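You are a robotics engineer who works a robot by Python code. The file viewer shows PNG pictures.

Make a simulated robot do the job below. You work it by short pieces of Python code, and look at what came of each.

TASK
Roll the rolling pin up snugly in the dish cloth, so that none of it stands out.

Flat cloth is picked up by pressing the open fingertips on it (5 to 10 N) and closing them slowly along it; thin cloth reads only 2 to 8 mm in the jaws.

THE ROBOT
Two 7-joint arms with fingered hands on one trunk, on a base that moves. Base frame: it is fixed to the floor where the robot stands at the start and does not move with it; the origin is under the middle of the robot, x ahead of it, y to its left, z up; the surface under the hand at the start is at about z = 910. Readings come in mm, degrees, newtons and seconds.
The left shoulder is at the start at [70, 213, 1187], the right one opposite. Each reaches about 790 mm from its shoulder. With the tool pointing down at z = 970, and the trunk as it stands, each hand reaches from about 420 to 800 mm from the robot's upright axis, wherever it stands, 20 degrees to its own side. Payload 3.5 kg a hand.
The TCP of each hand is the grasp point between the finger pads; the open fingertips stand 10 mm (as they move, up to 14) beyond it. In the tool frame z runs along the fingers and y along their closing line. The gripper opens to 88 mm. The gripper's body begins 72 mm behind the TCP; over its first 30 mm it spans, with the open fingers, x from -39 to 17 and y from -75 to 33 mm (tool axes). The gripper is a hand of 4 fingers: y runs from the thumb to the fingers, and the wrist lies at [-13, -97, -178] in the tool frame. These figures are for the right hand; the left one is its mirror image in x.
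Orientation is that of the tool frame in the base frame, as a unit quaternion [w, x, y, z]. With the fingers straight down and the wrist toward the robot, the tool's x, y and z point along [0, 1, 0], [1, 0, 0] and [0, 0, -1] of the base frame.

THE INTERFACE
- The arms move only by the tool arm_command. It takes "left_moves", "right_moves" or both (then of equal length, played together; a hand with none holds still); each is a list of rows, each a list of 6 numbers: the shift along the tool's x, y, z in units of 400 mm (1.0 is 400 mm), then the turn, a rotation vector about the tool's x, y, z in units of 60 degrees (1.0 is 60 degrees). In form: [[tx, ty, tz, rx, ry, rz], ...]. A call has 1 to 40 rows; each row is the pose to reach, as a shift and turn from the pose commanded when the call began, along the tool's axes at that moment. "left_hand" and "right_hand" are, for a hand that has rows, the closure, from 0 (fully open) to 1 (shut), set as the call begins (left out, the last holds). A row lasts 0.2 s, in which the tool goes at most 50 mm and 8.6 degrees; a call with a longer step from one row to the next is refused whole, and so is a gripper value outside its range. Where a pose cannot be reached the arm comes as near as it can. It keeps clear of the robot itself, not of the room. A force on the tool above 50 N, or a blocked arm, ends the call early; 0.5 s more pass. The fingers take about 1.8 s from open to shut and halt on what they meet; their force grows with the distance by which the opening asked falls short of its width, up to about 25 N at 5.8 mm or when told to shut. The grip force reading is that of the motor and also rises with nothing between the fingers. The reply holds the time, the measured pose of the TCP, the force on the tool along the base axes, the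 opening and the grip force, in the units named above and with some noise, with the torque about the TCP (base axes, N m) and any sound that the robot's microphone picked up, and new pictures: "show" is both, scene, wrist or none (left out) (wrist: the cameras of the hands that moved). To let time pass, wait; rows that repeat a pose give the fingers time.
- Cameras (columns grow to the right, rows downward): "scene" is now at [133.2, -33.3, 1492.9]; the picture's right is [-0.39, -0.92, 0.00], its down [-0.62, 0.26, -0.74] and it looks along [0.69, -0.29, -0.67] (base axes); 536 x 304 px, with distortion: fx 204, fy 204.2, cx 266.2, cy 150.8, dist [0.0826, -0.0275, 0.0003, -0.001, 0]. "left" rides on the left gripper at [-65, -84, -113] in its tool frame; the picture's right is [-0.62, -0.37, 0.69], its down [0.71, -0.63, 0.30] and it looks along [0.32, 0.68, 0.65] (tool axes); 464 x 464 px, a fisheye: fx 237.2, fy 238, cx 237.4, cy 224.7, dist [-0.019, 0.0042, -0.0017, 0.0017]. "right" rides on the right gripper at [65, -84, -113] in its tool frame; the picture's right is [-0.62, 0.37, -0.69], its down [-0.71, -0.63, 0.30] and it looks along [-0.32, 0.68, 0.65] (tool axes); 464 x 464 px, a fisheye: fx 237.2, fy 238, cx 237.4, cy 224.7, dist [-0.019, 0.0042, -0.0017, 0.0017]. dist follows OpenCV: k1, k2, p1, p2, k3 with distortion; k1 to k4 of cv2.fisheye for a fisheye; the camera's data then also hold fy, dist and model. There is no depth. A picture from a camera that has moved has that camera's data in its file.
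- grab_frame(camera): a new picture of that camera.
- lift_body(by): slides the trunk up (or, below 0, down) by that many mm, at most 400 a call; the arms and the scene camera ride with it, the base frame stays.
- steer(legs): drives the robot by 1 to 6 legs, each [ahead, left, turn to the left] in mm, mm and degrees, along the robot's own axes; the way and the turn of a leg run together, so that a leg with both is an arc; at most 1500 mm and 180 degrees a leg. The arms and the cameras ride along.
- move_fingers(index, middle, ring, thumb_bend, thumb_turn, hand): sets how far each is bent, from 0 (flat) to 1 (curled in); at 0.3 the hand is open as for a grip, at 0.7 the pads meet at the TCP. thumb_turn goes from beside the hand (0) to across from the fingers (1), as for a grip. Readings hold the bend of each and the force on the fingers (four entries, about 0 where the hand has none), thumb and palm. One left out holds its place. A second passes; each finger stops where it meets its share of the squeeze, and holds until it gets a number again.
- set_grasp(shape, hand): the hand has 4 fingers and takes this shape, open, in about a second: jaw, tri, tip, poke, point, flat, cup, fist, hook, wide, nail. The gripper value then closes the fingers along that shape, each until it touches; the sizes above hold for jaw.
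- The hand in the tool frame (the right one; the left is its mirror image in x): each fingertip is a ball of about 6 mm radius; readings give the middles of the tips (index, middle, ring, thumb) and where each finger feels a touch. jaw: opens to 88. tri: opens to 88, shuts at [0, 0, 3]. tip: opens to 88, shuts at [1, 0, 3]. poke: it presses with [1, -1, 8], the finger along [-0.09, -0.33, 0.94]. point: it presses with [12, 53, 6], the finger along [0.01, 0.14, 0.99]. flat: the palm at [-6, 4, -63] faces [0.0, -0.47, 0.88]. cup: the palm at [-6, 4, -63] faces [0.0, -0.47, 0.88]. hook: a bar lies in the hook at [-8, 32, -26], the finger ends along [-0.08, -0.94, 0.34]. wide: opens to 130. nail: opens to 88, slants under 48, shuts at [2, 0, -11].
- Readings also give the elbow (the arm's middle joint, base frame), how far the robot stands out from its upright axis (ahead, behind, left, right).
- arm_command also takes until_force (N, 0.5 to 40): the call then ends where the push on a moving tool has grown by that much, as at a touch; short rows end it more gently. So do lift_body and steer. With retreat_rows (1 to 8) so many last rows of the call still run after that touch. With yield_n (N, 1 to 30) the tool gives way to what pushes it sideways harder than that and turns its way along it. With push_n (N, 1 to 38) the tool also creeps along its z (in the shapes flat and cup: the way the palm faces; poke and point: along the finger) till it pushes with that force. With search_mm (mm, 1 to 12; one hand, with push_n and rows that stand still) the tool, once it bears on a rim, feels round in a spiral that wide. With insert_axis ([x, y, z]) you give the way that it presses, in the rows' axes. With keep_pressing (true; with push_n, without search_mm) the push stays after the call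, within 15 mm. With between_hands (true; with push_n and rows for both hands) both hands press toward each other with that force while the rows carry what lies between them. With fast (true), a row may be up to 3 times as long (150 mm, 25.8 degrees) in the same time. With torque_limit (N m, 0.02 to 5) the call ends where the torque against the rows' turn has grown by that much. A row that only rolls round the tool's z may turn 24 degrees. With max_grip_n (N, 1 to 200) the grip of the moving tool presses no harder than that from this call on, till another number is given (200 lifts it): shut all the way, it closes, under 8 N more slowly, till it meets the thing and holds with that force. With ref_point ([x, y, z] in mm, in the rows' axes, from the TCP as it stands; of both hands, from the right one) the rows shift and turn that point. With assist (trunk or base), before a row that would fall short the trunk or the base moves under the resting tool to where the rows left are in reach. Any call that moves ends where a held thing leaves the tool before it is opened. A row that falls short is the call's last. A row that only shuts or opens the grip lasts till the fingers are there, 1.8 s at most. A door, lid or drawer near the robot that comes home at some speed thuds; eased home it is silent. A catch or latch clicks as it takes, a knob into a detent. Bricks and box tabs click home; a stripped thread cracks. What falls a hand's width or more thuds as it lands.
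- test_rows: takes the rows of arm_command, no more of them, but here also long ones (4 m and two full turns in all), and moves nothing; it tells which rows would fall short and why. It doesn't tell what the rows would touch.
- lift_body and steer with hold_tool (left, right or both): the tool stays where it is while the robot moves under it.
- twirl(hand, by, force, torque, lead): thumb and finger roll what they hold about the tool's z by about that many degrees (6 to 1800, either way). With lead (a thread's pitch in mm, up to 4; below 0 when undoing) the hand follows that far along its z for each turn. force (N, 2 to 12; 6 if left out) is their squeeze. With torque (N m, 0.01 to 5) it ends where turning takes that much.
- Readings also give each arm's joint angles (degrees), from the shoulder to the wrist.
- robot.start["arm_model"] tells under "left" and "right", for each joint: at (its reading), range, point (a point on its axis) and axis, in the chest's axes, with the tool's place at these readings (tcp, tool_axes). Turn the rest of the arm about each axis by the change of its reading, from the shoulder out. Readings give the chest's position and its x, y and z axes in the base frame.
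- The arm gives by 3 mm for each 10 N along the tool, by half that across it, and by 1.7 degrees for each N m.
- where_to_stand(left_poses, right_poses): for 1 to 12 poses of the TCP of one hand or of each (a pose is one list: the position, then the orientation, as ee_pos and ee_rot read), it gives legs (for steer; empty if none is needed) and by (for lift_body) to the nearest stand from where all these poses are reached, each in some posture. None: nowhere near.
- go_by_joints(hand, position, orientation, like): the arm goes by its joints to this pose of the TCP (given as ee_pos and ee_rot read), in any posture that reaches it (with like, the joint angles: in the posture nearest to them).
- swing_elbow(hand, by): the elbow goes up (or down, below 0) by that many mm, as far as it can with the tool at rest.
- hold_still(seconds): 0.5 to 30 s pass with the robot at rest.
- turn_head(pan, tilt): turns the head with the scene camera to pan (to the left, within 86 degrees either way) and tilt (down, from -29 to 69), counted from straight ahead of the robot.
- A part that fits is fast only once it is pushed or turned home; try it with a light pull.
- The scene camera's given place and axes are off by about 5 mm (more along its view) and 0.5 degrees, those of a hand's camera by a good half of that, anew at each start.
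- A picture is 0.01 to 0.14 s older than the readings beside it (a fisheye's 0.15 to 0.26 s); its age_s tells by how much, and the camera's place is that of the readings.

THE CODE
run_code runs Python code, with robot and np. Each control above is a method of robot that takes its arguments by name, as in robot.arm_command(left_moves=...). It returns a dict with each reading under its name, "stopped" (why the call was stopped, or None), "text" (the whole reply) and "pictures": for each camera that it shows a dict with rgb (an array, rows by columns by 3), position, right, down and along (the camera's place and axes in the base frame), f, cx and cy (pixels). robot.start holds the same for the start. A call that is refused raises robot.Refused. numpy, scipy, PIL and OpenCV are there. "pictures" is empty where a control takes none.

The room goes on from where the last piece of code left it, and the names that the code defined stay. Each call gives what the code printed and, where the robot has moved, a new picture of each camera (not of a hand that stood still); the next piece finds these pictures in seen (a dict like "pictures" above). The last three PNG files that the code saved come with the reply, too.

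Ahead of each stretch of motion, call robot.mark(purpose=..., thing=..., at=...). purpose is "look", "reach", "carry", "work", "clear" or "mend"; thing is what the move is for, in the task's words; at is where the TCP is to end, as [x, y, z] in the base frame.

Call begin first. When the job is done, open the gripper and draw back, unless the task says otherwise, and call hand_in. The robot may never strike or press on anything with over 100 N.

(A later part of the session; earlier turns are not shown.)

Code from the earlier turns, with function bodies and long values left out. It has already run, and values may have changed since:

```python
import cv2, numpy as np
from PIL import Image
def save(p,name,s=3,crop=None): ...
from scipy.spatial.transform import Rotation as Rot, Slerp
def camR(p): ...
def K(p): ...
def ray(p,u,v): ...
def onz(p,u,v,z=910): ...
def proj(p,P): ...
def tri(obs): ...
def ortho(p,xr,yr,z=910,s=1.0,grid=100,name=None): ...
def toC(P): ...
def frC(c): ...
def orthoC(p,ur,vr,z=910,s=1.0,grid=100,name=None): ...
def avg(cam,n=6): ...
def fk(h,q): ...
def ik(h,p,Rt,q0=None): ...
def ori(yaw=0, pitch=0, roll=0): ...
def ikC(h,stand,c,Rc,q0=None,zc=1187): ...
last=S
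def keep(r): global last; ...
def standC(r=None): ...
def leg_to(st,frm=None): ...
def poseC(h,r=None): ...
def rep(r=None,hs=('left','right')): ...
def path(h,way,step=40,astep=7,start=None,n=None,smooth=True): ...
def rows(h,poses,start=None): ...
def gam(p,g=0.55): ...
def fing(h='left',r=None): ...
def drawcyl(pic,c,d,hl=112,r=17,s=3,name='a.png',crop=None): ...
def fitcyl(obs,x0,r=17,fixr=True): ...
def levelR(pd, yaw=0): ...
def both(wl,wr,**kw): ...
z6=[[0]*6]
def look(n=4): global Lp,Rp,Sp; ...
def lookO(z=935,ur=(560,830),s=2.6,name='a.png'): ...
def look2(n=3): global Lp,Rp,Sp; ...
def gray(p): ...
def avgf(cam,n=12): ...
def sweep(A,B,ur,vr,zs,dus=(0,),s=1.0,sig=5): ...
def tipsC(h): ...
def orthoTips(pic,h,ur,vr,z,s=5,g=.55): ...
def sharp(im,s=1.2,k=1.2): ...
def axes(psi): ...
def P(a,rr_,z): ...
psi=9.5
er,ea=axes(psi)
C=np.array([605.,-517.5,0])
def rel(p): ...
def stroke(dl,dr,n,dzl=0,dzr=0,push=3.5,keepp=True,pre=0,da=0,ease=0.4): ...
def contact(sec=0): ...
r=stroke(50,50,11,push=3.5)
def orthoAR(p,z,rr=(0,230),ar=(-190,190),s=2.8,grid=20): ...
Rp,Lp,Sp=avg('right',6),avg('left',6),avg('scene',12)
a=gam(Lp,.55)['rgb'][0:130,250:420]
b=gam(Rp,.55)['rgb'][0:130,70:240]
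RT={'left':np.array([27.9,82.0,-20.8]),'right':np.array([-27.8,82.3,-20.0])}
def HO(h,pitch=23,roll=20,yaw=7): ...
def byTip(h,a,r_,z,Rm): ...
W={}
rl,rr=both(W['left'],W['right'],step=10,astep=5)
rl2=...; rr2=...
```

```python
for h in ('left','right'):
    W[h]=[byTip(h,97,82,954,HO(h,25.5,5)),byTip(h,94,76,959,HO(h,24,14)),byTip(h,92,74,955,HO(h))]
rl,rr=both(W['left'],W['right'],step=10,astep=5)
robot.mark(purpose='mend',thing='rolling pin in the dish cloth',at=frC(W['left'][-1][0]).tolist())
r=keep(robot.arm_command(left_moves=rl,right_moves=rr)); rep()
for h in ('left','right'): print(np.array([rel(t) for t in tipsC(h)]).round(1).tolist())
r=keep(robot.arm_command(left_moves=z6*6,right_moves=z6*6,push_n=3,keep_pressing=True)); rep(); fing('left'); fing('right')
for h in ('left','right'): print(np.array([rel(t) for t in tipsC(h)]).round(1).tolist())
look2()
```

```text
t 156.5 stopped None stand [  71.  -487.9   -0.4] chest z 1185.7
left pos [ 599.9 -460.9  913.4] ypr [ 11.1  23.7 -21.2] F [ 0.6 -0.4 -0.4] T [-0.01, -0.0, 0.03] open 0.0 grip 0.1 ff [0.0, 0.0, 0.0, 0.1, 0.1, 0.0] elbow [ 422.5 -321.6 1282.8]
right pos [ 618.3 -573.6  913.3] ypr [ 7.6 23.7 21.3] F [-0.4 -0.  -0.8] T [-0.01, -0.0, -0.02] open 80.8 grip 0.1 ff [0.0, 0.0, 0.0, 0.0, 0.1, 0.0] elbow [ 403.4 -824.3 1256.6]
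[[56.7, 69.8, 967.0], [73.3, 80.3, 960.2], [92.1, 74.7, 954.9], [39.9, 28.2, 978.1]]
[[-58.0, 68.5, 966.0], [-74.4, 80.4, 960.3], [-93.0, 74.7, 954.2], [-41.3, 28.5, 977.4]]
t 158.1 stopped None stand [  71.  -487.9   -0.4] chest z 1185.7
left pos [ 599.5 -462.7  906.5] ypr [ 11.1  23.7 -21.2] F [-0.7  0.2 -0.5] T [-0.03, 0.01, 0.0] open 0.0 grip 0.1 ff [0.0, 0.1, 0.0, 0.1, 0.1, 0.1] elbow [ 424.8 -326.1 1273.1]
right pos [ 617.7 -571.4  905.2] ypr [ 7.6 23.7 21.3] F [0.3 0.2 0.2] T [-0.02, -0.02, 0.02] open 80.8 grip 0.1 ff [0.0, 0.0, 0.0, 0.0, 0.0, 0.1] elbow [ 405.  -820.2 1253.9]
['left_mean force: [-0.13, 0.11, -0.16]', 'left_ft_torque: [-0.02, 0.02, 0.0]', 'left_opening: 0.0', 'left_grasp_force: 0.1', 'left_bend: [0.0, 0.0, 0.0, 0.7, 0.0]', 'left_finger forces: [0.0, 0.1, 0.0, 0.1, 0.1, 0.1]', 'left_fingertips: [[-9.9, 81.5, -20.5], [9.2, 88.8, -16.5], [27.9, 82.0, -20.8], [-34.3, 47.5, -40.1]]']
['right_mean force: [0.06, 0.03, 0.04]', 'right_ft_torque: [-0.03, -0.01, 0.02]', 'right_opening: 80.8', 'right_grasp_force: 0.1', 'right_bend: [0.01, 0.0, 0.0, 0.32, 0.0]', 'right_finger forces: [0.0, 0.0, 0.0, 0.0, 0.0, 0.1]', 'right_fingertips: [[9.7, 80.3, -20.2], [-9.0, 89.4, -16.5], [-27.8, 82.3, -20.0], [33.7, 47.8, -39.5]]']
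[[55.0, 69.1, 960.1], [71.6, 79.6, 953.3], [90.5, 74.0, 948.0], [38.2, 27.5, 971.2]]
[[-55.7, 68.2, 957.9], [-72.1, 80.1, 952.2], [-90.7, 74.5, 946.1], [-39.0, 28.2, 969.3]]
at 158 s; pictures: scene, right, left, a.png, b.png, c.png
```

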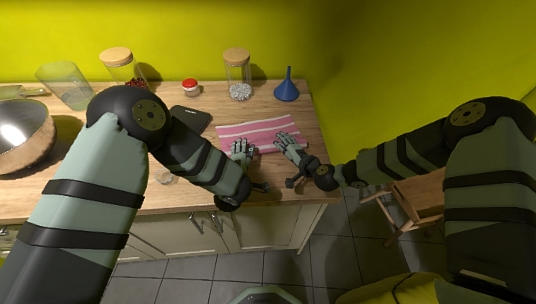

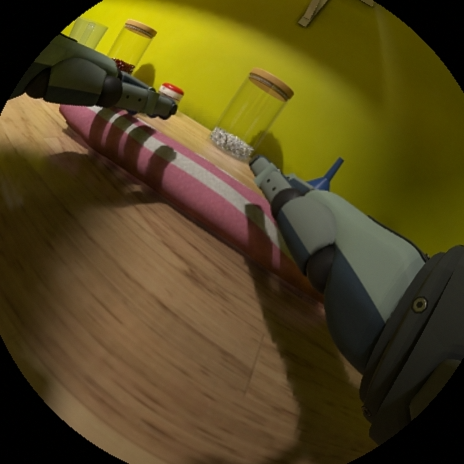

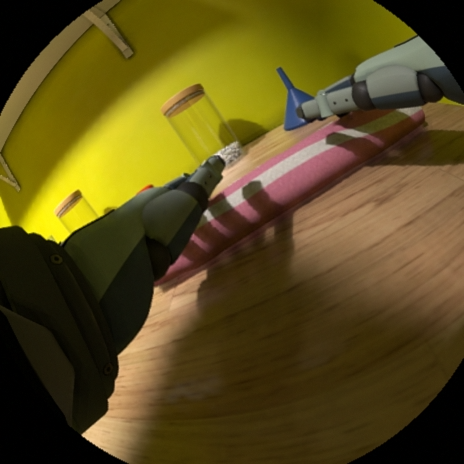

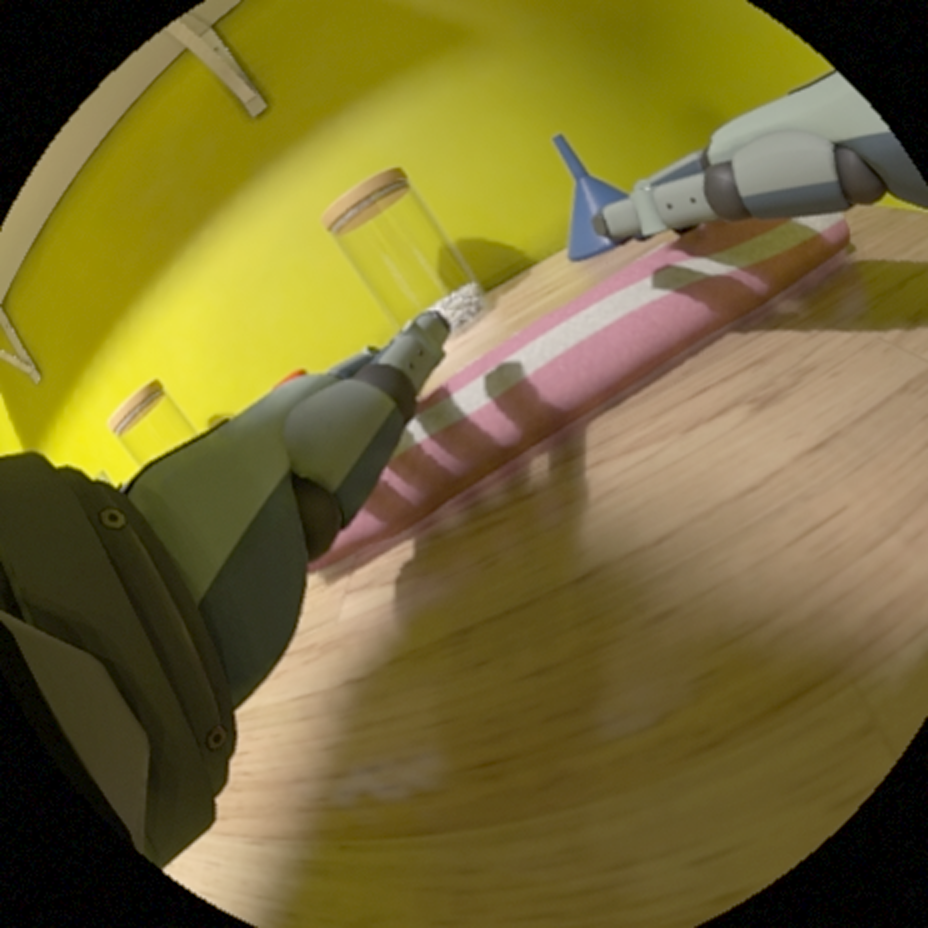

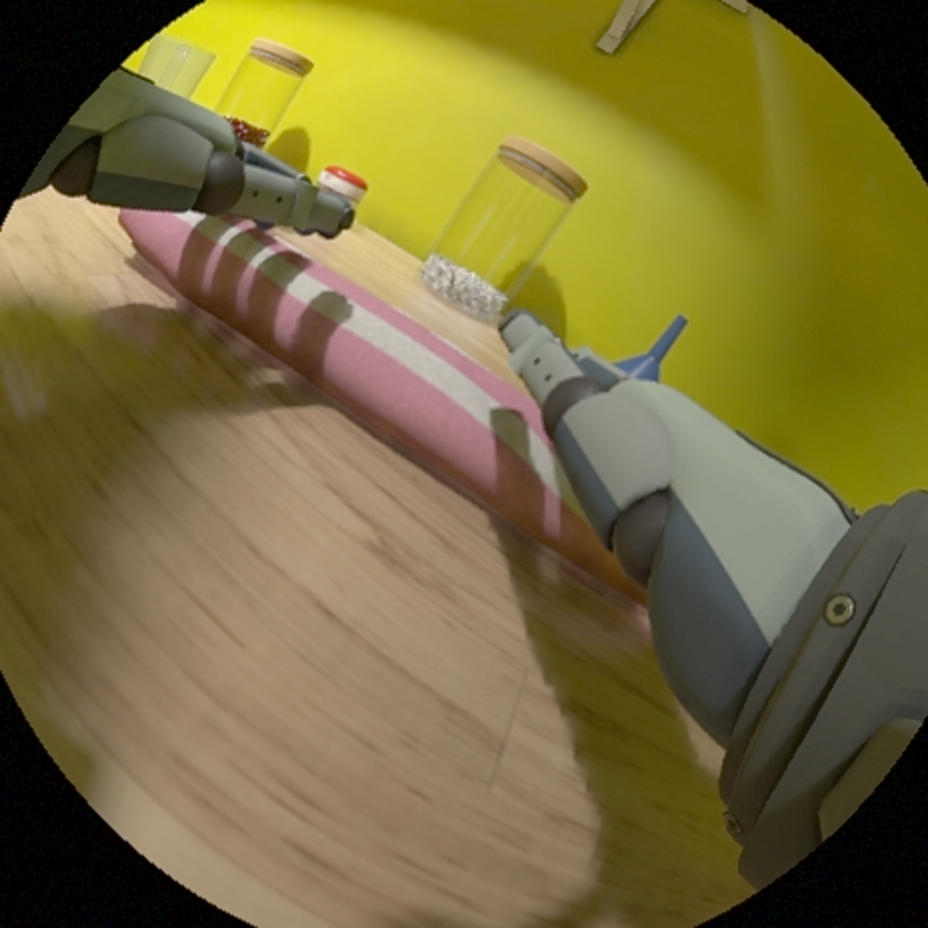

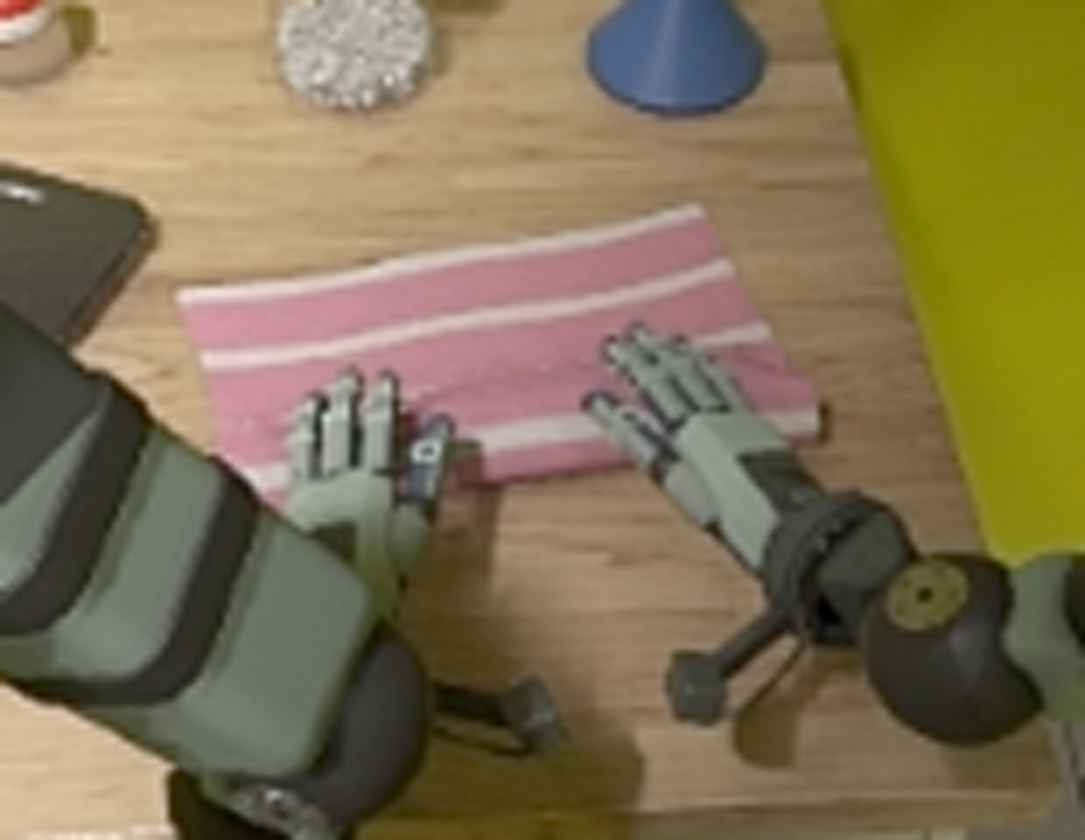

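```python
def orthoAZ(p,r_,zr=(895,985),ar=(-180,180),s=4,grid=10):
    zs=np.arange(zr[1],zr[0],-1/s); as_=np.arange(ar[1],ar[0],-1/s)
    Z_,A_=np.meshgrid(zs,as_,indexing='ij')
    X=C+A_[...,None]*ea+r_*er+Z_[...,None]*np.array([0,0,1.])
    q=dict(p)
    for k in ('position','right','down','along'): q[k]=toC(p[k])
    uv=proj(q,X).astype(np.float32); im=cv2.remap(p['rgb'],uv[...,0],uv[...,1],cv2.INTER_CUBIC)
    ov=im.copy()
    for x in range(int(np.ceil(zr[0]/grid))*grid,int(zr[1]),grid):
        y=int((zr[1]-x)*s); cv2.line(ov,(0,y),(im.shape[1],y),(0,255,255),1)
    for x in range(int(np.ceil(ar[0]/20))*20,int(ar[1]),20):
        c=int((ar[1]-x)*s); cv2.line(ov,(c,0),(c,im.shape[0]),(0,255,255),1)
    im=cv2.addWeighted(im,.7,ov,.3,0)
    for x in range(int(np.ceil(zr[0]/grid))*grid,int(zr[1]),grid): cv2.putText(im,str(x),(2,int((zr[1]-x)*s)-2),0,0.45,(255,255,255),1)
    for x in range(int(np.ceil(ar[0]/20))*20,int(ar[1]),20): cv2.putText(im,str(x),(int((ar[1]-x)*s)+2,12),0,0.45,(255,255,255),1)
    return im
Rp,Lp,Sp=avg('right',6),avg('left',6),avg('scene',12)
Image.fromarray(np.vstack([orthoAZ(gam(Lp,.55),55),orthoAZ(gam(Rp,.55),55)])).save('a.png')
Image.fromarray(orthoAR(gam(Sp,.7),912)).save('b.png')
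for p in (Lp,Rp,Sp): print(rel(toC(p['position'])).round(1))
```

```text
[  32.6 -124.5  989.6]
[ -30.1 -124.7  990.8]
[  92.6 -388.3 1477.9]
at 158 s; pictures: a.png, b.png
```

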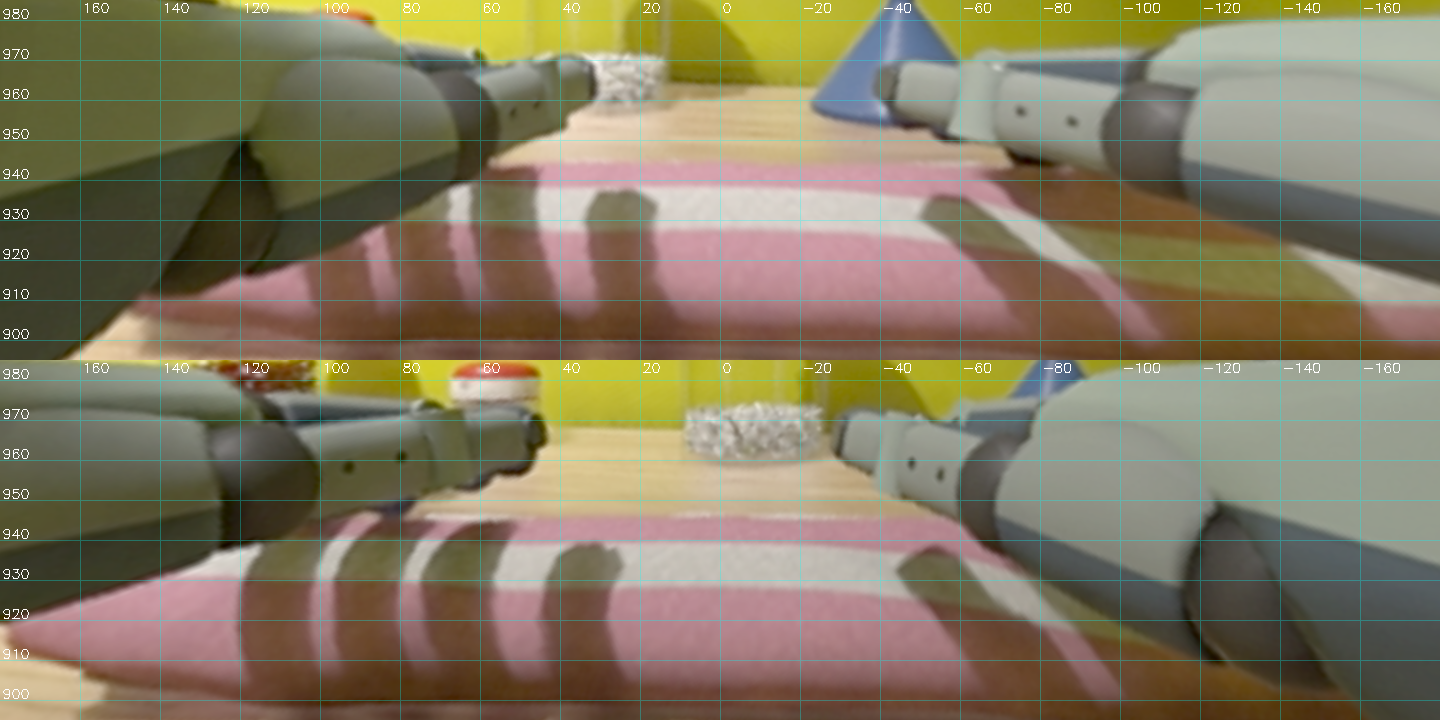

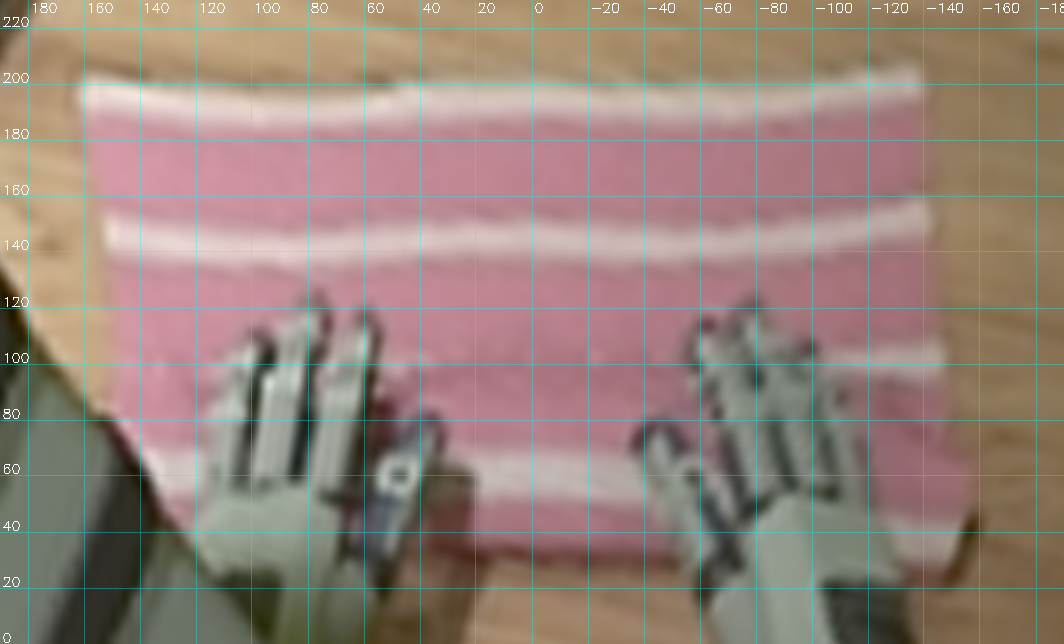

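```python
robot.mark(purpose='work',thing='rolling pin in the dish cloth',at=frC(poseC('left')[0]+40*er+[0,0,-8]).tolist())
r=stroke(40,40,10,dzl=-6,dzr=-5,push=3,pre=4); contact()
for h in ('left','right'): print(np.array([rel(t) for t in tipsC(h)]).round(1).tolist(), last[h+'_fingertips'])
look2()
```

```text
t 161.4 stopped None stand [  71.  -487.9   -0.4] chest z 1186.5
left pos [ 636.9 -458.5  898.5] ypr [ 10.9  23.7 -21.1] F [-1.  -0.2  4.1] T [0.12, -0.1, 0.02] open 0.0 grip 0.0 ff [0.0, 0.1, 0.3, 0.1, 0.0, 0.1] elbow [ 420.9 -329.9 1278.2]
right pos [ 656.  -563.2  901.5] ypr [ 7.8 24.4 21.1] F [-0.1 -0.4  4. ] T [-0.19, -0.28, 0.02] open 80.8 grip 0.1 ff [0.1, 0.0, 0.0, 0.0, 0.1, 0.1] elbow [ 412.5 -803.3 1245.1]
left tcp [ 52.9  41.2 898.5] F(a,r,z) [-0.  -1.   4.1] f~ 16.0 a~ 26.0 [0.0, 0.1, 0.3, 0.1, 0.0, 0.1] 
right tcp [-53.5  42.8 901.5] F(a,r,z) [-0.3 -0.1  4. ] f~ 59.0 a~ -64.0 [0.1, 0.0, 0.0, 0.0, 0.1, 0.1] 
[[52.7, 106.8, 952.0], [69.3, 117.3, 945.2], [88.2, 110.8, 938.4], [36.0, 65.1, 963.2]] [[-9.9, 81.5, -20.5], [9.2, 88.8, -16.5], [28.4, 80.5, -19.8], [-34.3, 47.5, -40.1]]
[[-53.6, 106.7, 955.0], [-70.1, 118.7, 949.5], [-89.2, 113.5, 946.2], [-36.9, 66.6, 965.8]] [[9.7, 80.3, -20.2], [-9.0, 89.4, -16.5], [-27.4, 83.8, -22.4], [33.7, 47.8, -39.5]]
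at 163 s; pictures: scene, right, left, a.png, b.png, c.png
```

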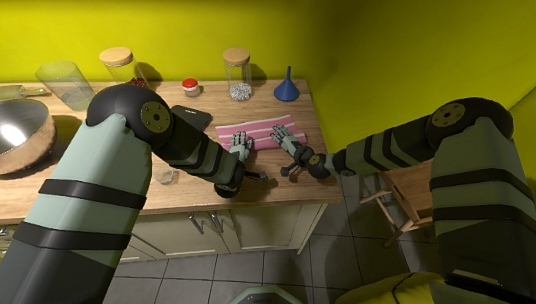

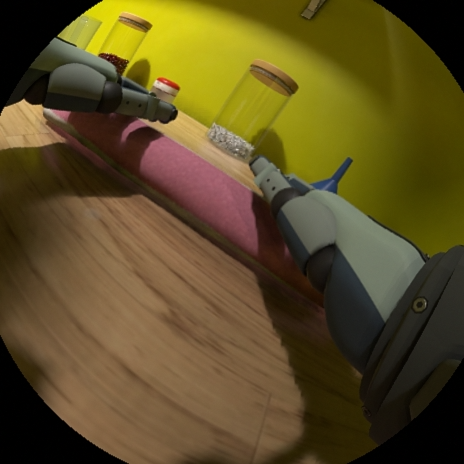

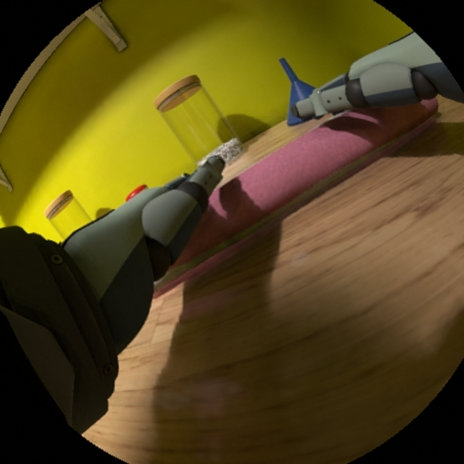

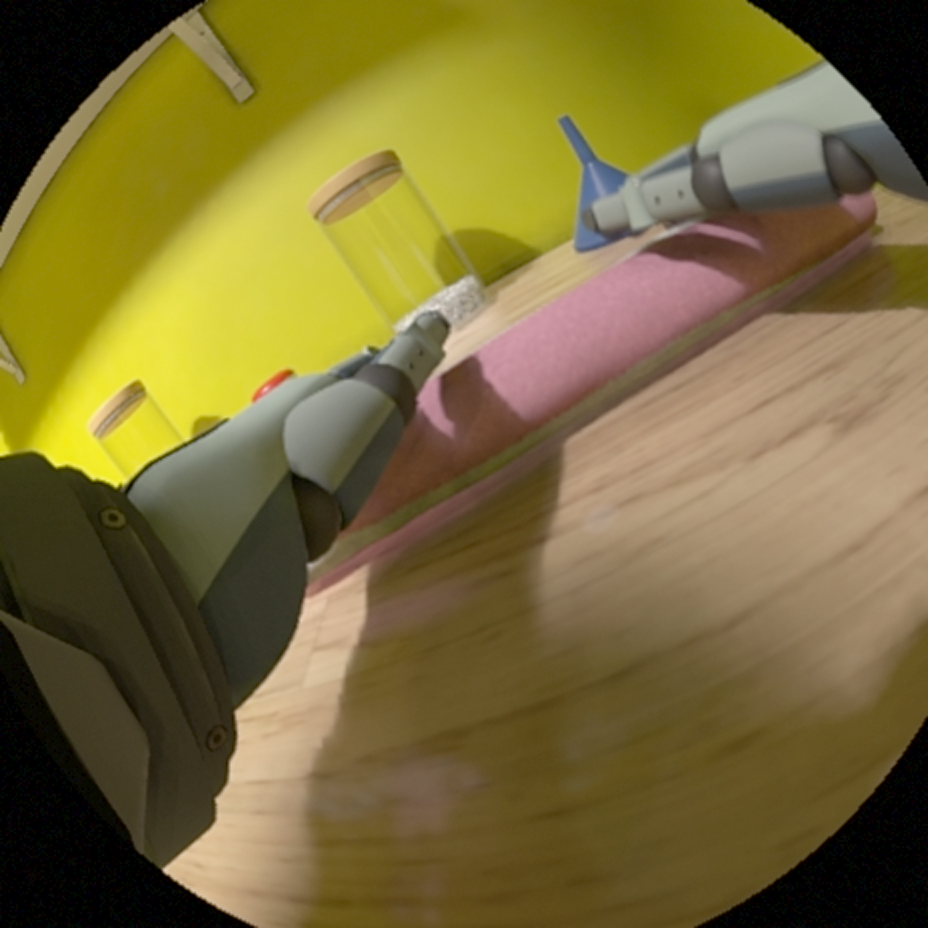

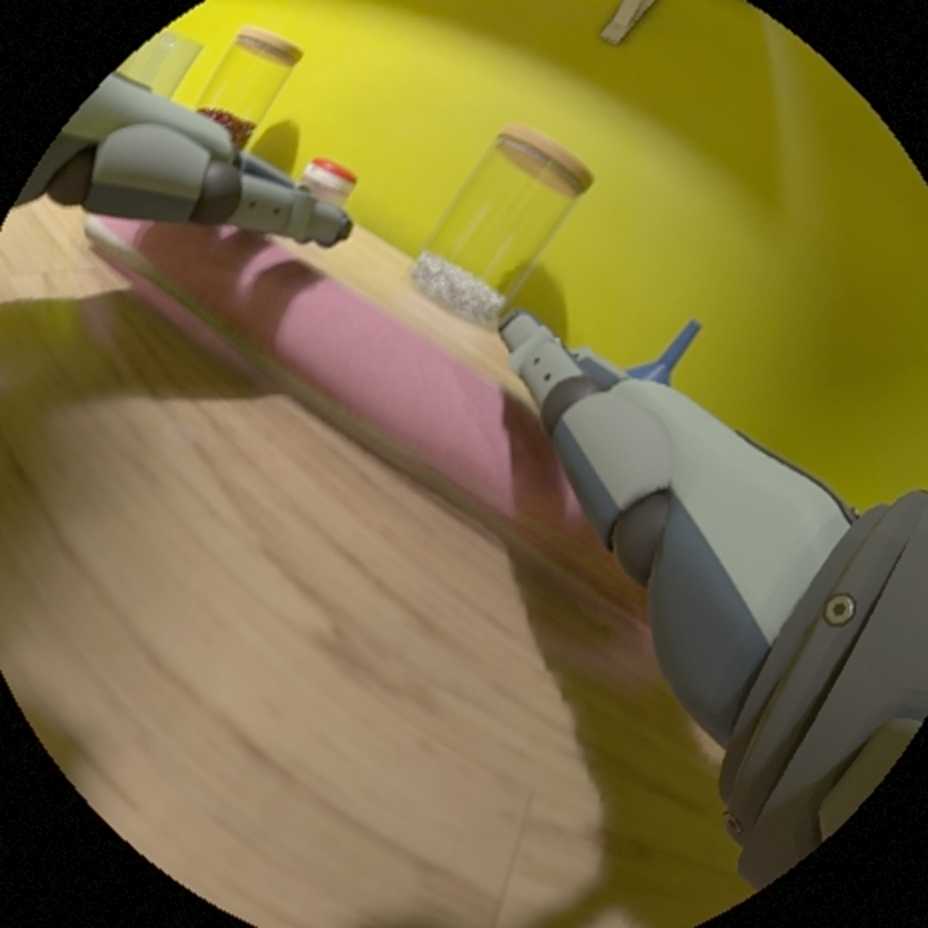

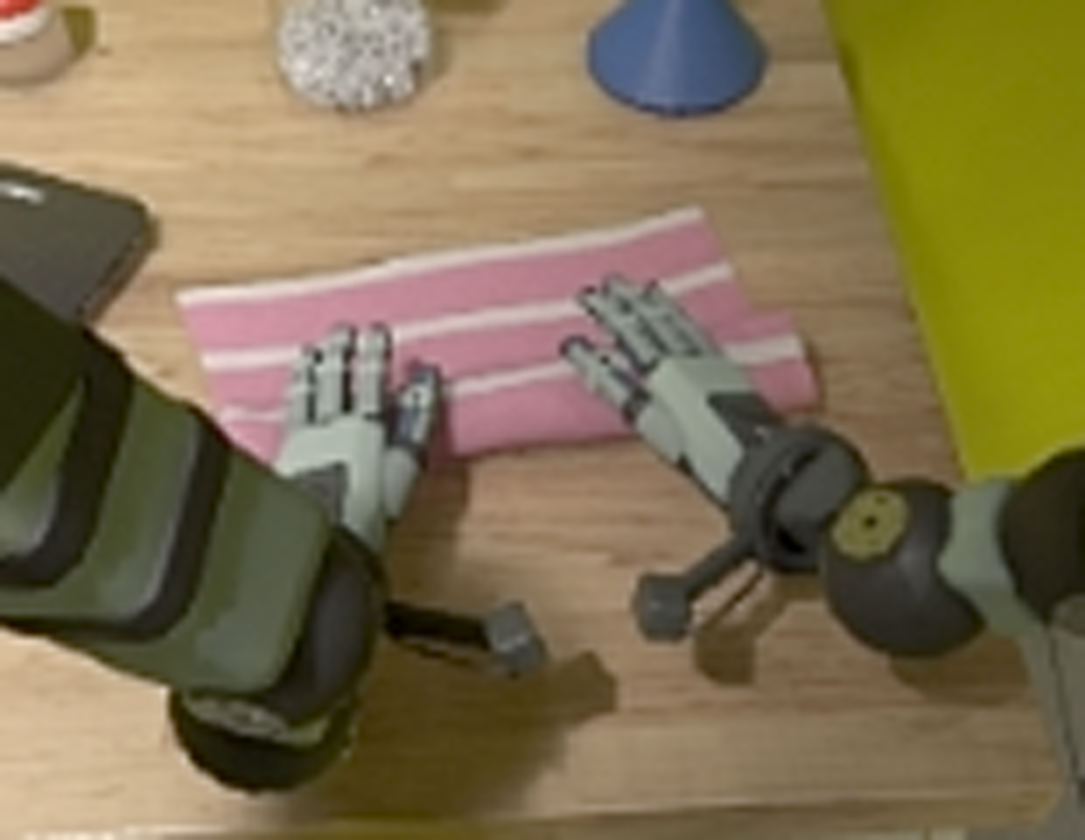

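```python
Sp_prev=Sp
Rp,Lp,Sp=avg('right',4),avg('left',4),avg('scene',20)
im=orthoAR(gam(Sp,.7),912,grid=20); Image.fromarray(im).save('a.png')
im=orthoAR(Sp,912,grid=1000).astype(float)
g=im[...,0]*0.5+im[...,1]*0.3+im[...,2]*0.2
m=np.median(g[100:200,400:600]); e=np.clip((g-m)/m*600+128,0,255).astype(np.uint8)
Image.fromarray(e).save('b.png')
Image.fromarray(np.vstack([orthoAZ(gam(Lp,.55),72),orthoAZ(gam(Rp,.55),72)])).save('c.png')
```

```text
at 163 s; pictures: a.png, b.png, c.png
```

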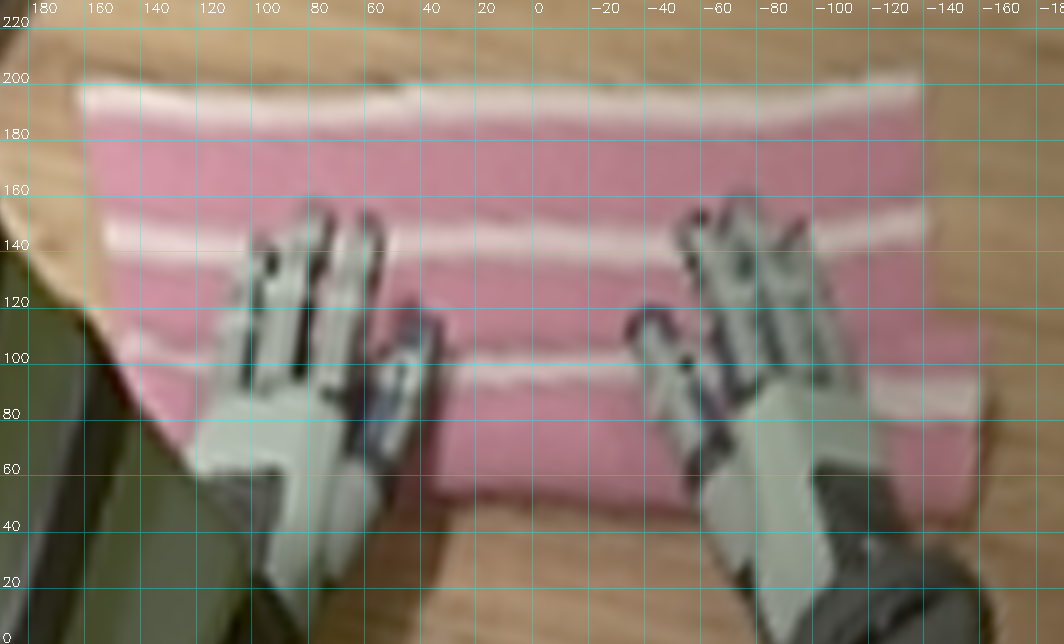

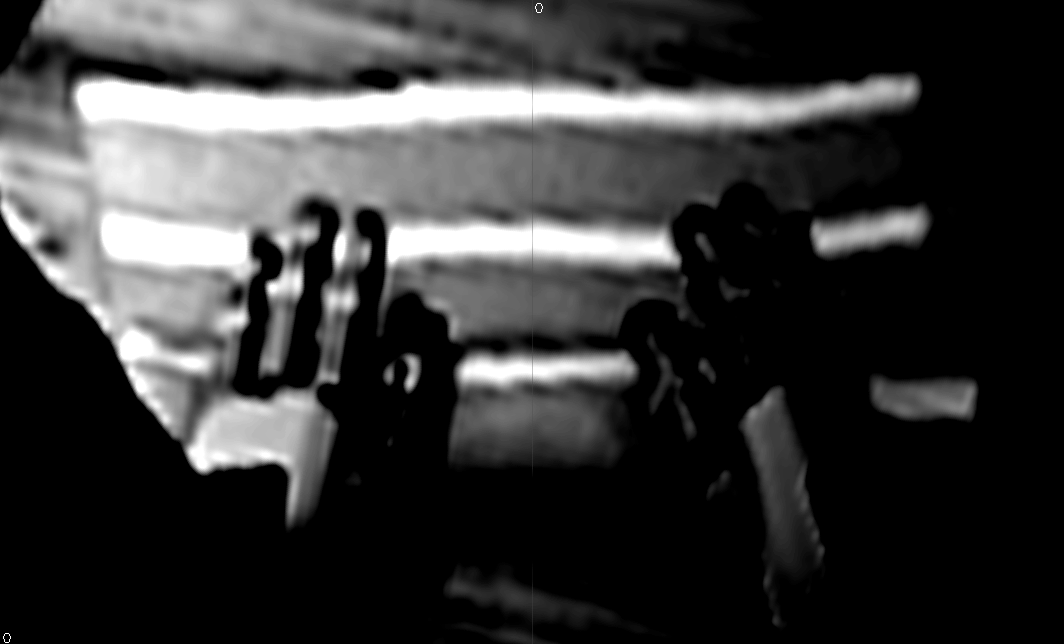

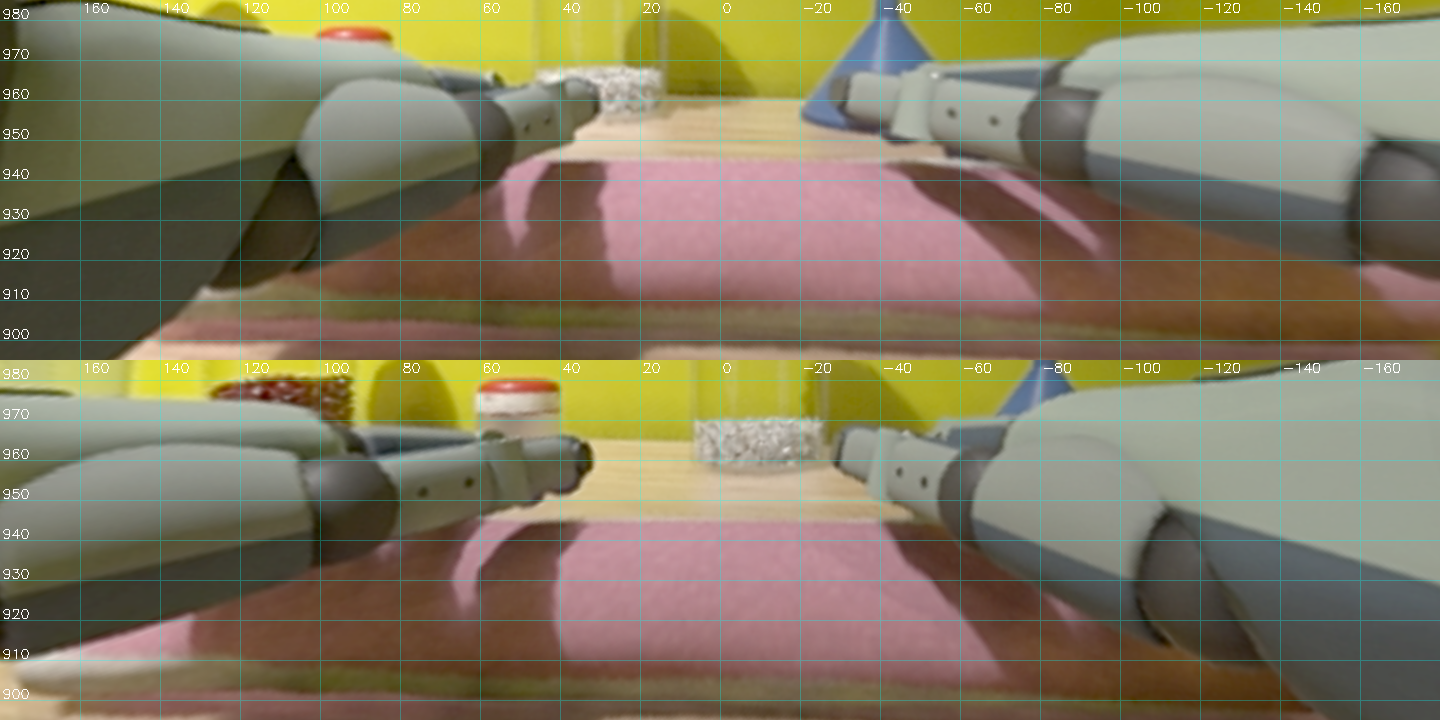

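```python
robot.mark(purpose='work',thing='rolling pin in the dish cloth',at=frC(poseC('left')[0]+38*er+[0,0,-2]).tolist())
r=stroke(38,38,9,dzl=-1.5,dzr=-2.5,push=3); contact()
for h in ('left','right'): print(np.array([rel(t) for t in tipsC(h)]).round(1).tolist(), last[h+'_fingertips'])
def lookR(rc,rr=(20,250)):
    global Lp,Rp,Sp
    Rp,Lp,Sp=avg('right',3),avg('left',3),avg('scene',14)
    Image.fromarray(orthoAR(gam(Sp,.7),912,rr=rr)).save('a.png')
    Image.fromarray(np.vstack([orthoAZ(gam(Lp,.55),rc),orthoAZ(gam(Rp,.55),rc)])).save('b.png')
lookR(91)
```

```text
t 165.6 stopped None stand [  71.  -487.9   -0.4] chest z 1186.4
left pos [ 675.6 -452.6  893.7] ypr [ 11.1  23.5 -21.3] F [-0.3  0.6  2.8] T [0.09, -0.02, 0.0] open 0.0 grip 0.0 ff [0.1, 0.1, 0.3, 0.1, 0.0, 0.0] elbow [ 425.7 -331.7 1272.6]
right pos [ 693.2 -556.2  896.7] ypr [ 7.8 23.9 21.1] F [-1.1 -1.4  4.8] T [-0.21, -0.04, 0.0] open 80.8 grip 0.0 ff [0.1, 0.0, 0.0, 0.0, 0.1, 0.0] elbow [ 422.5 -788.  1233. ]
left tcp [ 52.4  80.3 893.7] F(a,r,z) [ 0.7 -0.2  2.8] f~ 7.0 a~ 44.0 [0.1, 0.1, 0.3, 0.1, 0.0, 0.0] 
right tcp [-52.8  80.6 896.7] F(a,r,z) [-1.2 -1.3  4.8] f~ -14.0 a~ -58.0 [0.1, 0.0, 0.0, 0.0, 0.1, 0.0] 
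[[52.4, 146.0, 947.0], [69.1, 156.5, 940.2], [88.4, 151.1, 933.4], [35.7, 104.4, 958.3]] [[-9.9, 81.5, -20.5], [9.2, 88.8, -16.5], [28.9, 81.6, -19.6], [-34.3, 47.5, -40.1]]
[[-52.9, 145.0, 949.6], [-69.4, 156.9, 944.0], [-88.5, 151.7, 940.7], [-36.3, 104.9, 960.9]] [[9.7, 80.3, -20.2], [-9.0, 89.4, -16.5], [-27.4, 83.8, -22.4], [33.7, 47.8, -39.5]]
at 166 s; pictures: scene, right, left, a.png, b.png
```

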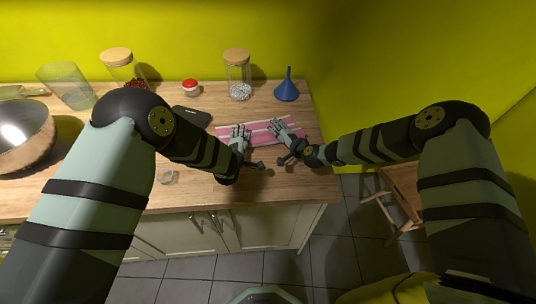

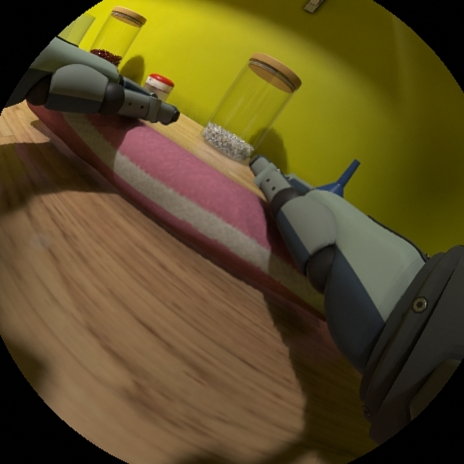

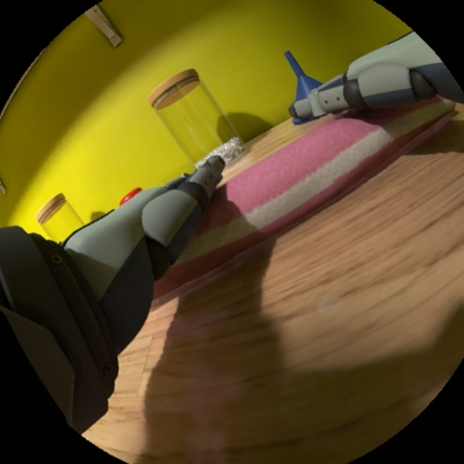

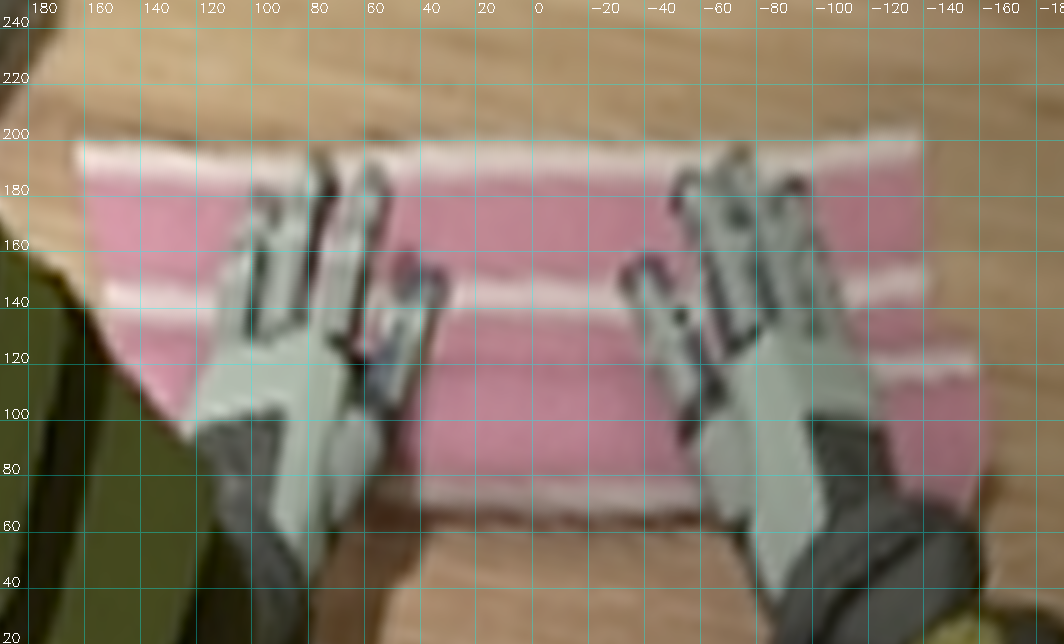

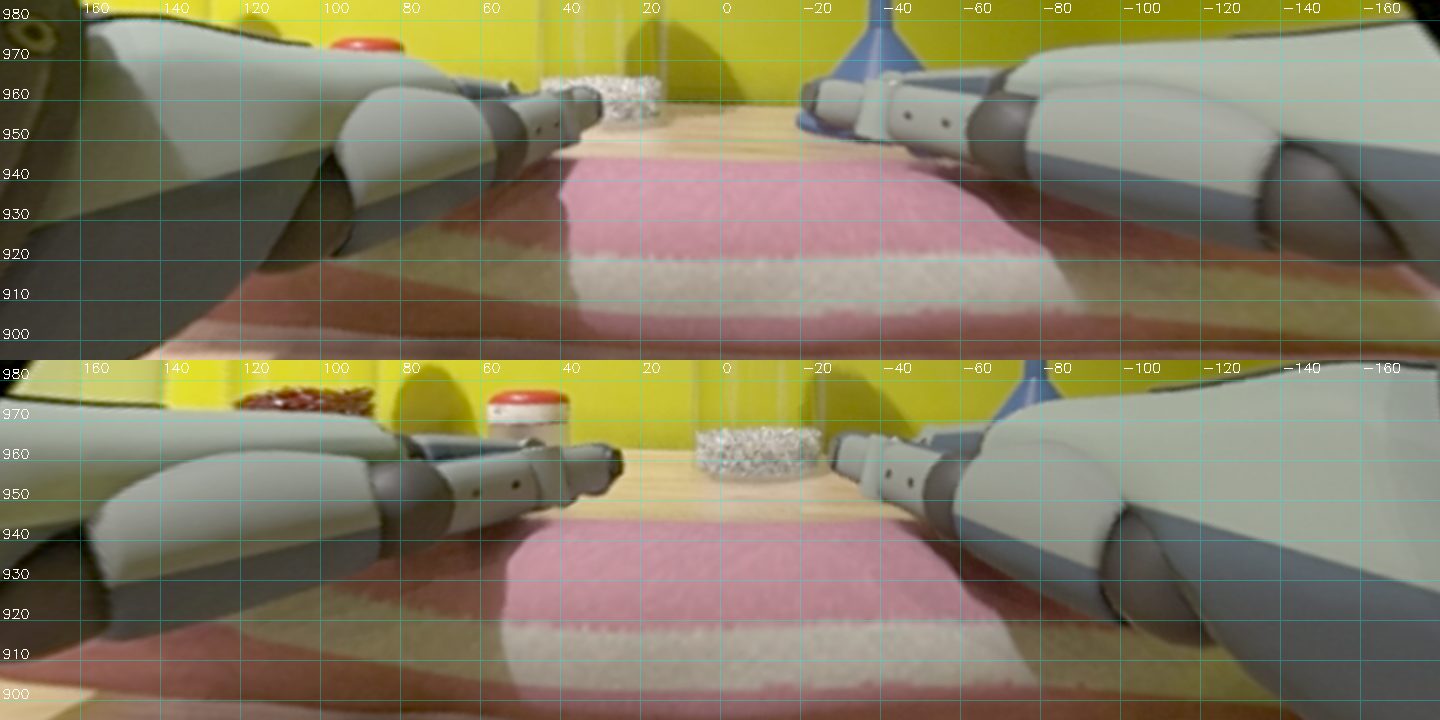

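```python
def ring(h): p,Rm=poseC(h); return rel(p+Rm@RT[h])
def reseat(rt,zt=958,a=92,up=9,pitch=23,roll=20):
    W={}
    for h in ('left','right'):
        q=ring(h); Rm=HO(h,pitch,roll)
        W[h]=[byTip(h,abs(q[0]),q[1]-3,q[2]+up+2,poseC(h)[1]),byTip(h,(abs(q[0])+a)/2,(q[1]+rt)/2,(q[2]+up+zt)/2+5,Rm),byTip(h,a,rt,zt,Rm)]
    rl,rr=both(W['left'],W['right'],step=14,astep=5)
    robot.mark(purpose='reach',thing='rolling pin in the dish cloth',at=frC(W['left'][-1][0]).tolist())
    r=keep(robot.arm_command(left_moves=rl,right_moves=rr)); rep(); print(ring('left').round(1),ring('right').round(1))
reseat(103,958)
lookR(82)
for p in (Lp,Rp,Sp): print(rel(toC(p['position'])).round(1))
```

```text
t 167.5 stopped None stand [  71.  -487.9   -0.4] chest z 1186.6
left pos [ 627.7 -458.5  916.1] ypr [ 11.4  23.8 -22. ] F [-0.3  0.6 -0.1] T [0.01, 0.01, -0.03] open 0.0 grip 0.0 ff [0.0, 0.0, 0.0, 0.0, 0.0, 0.0] elbow [ 416.3 -327.9 1293.4]
right pos [ 646.1 -568.5  914.8] ypr [ 7.4 23.9 21.8] F [ 0.6 -0.3 -0.1] T [0.02, -0.0, 0.03] open 80.8 grip 0.0 ff [0.1, 0.1, 0.0, 0.0, 0.1, 0.0] elbow [ 408.9 -812.7 1255.2]
[ 90.5 102.4 957.3] [-92.9 102.8 955.6]
[  34.9  -94.9 1000.4]
[-33.9 -95.2 997.6]
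[  92.6 -388.3 1477.9]
at 168 s; pictures: scene, right, left, a.png, b.png
```

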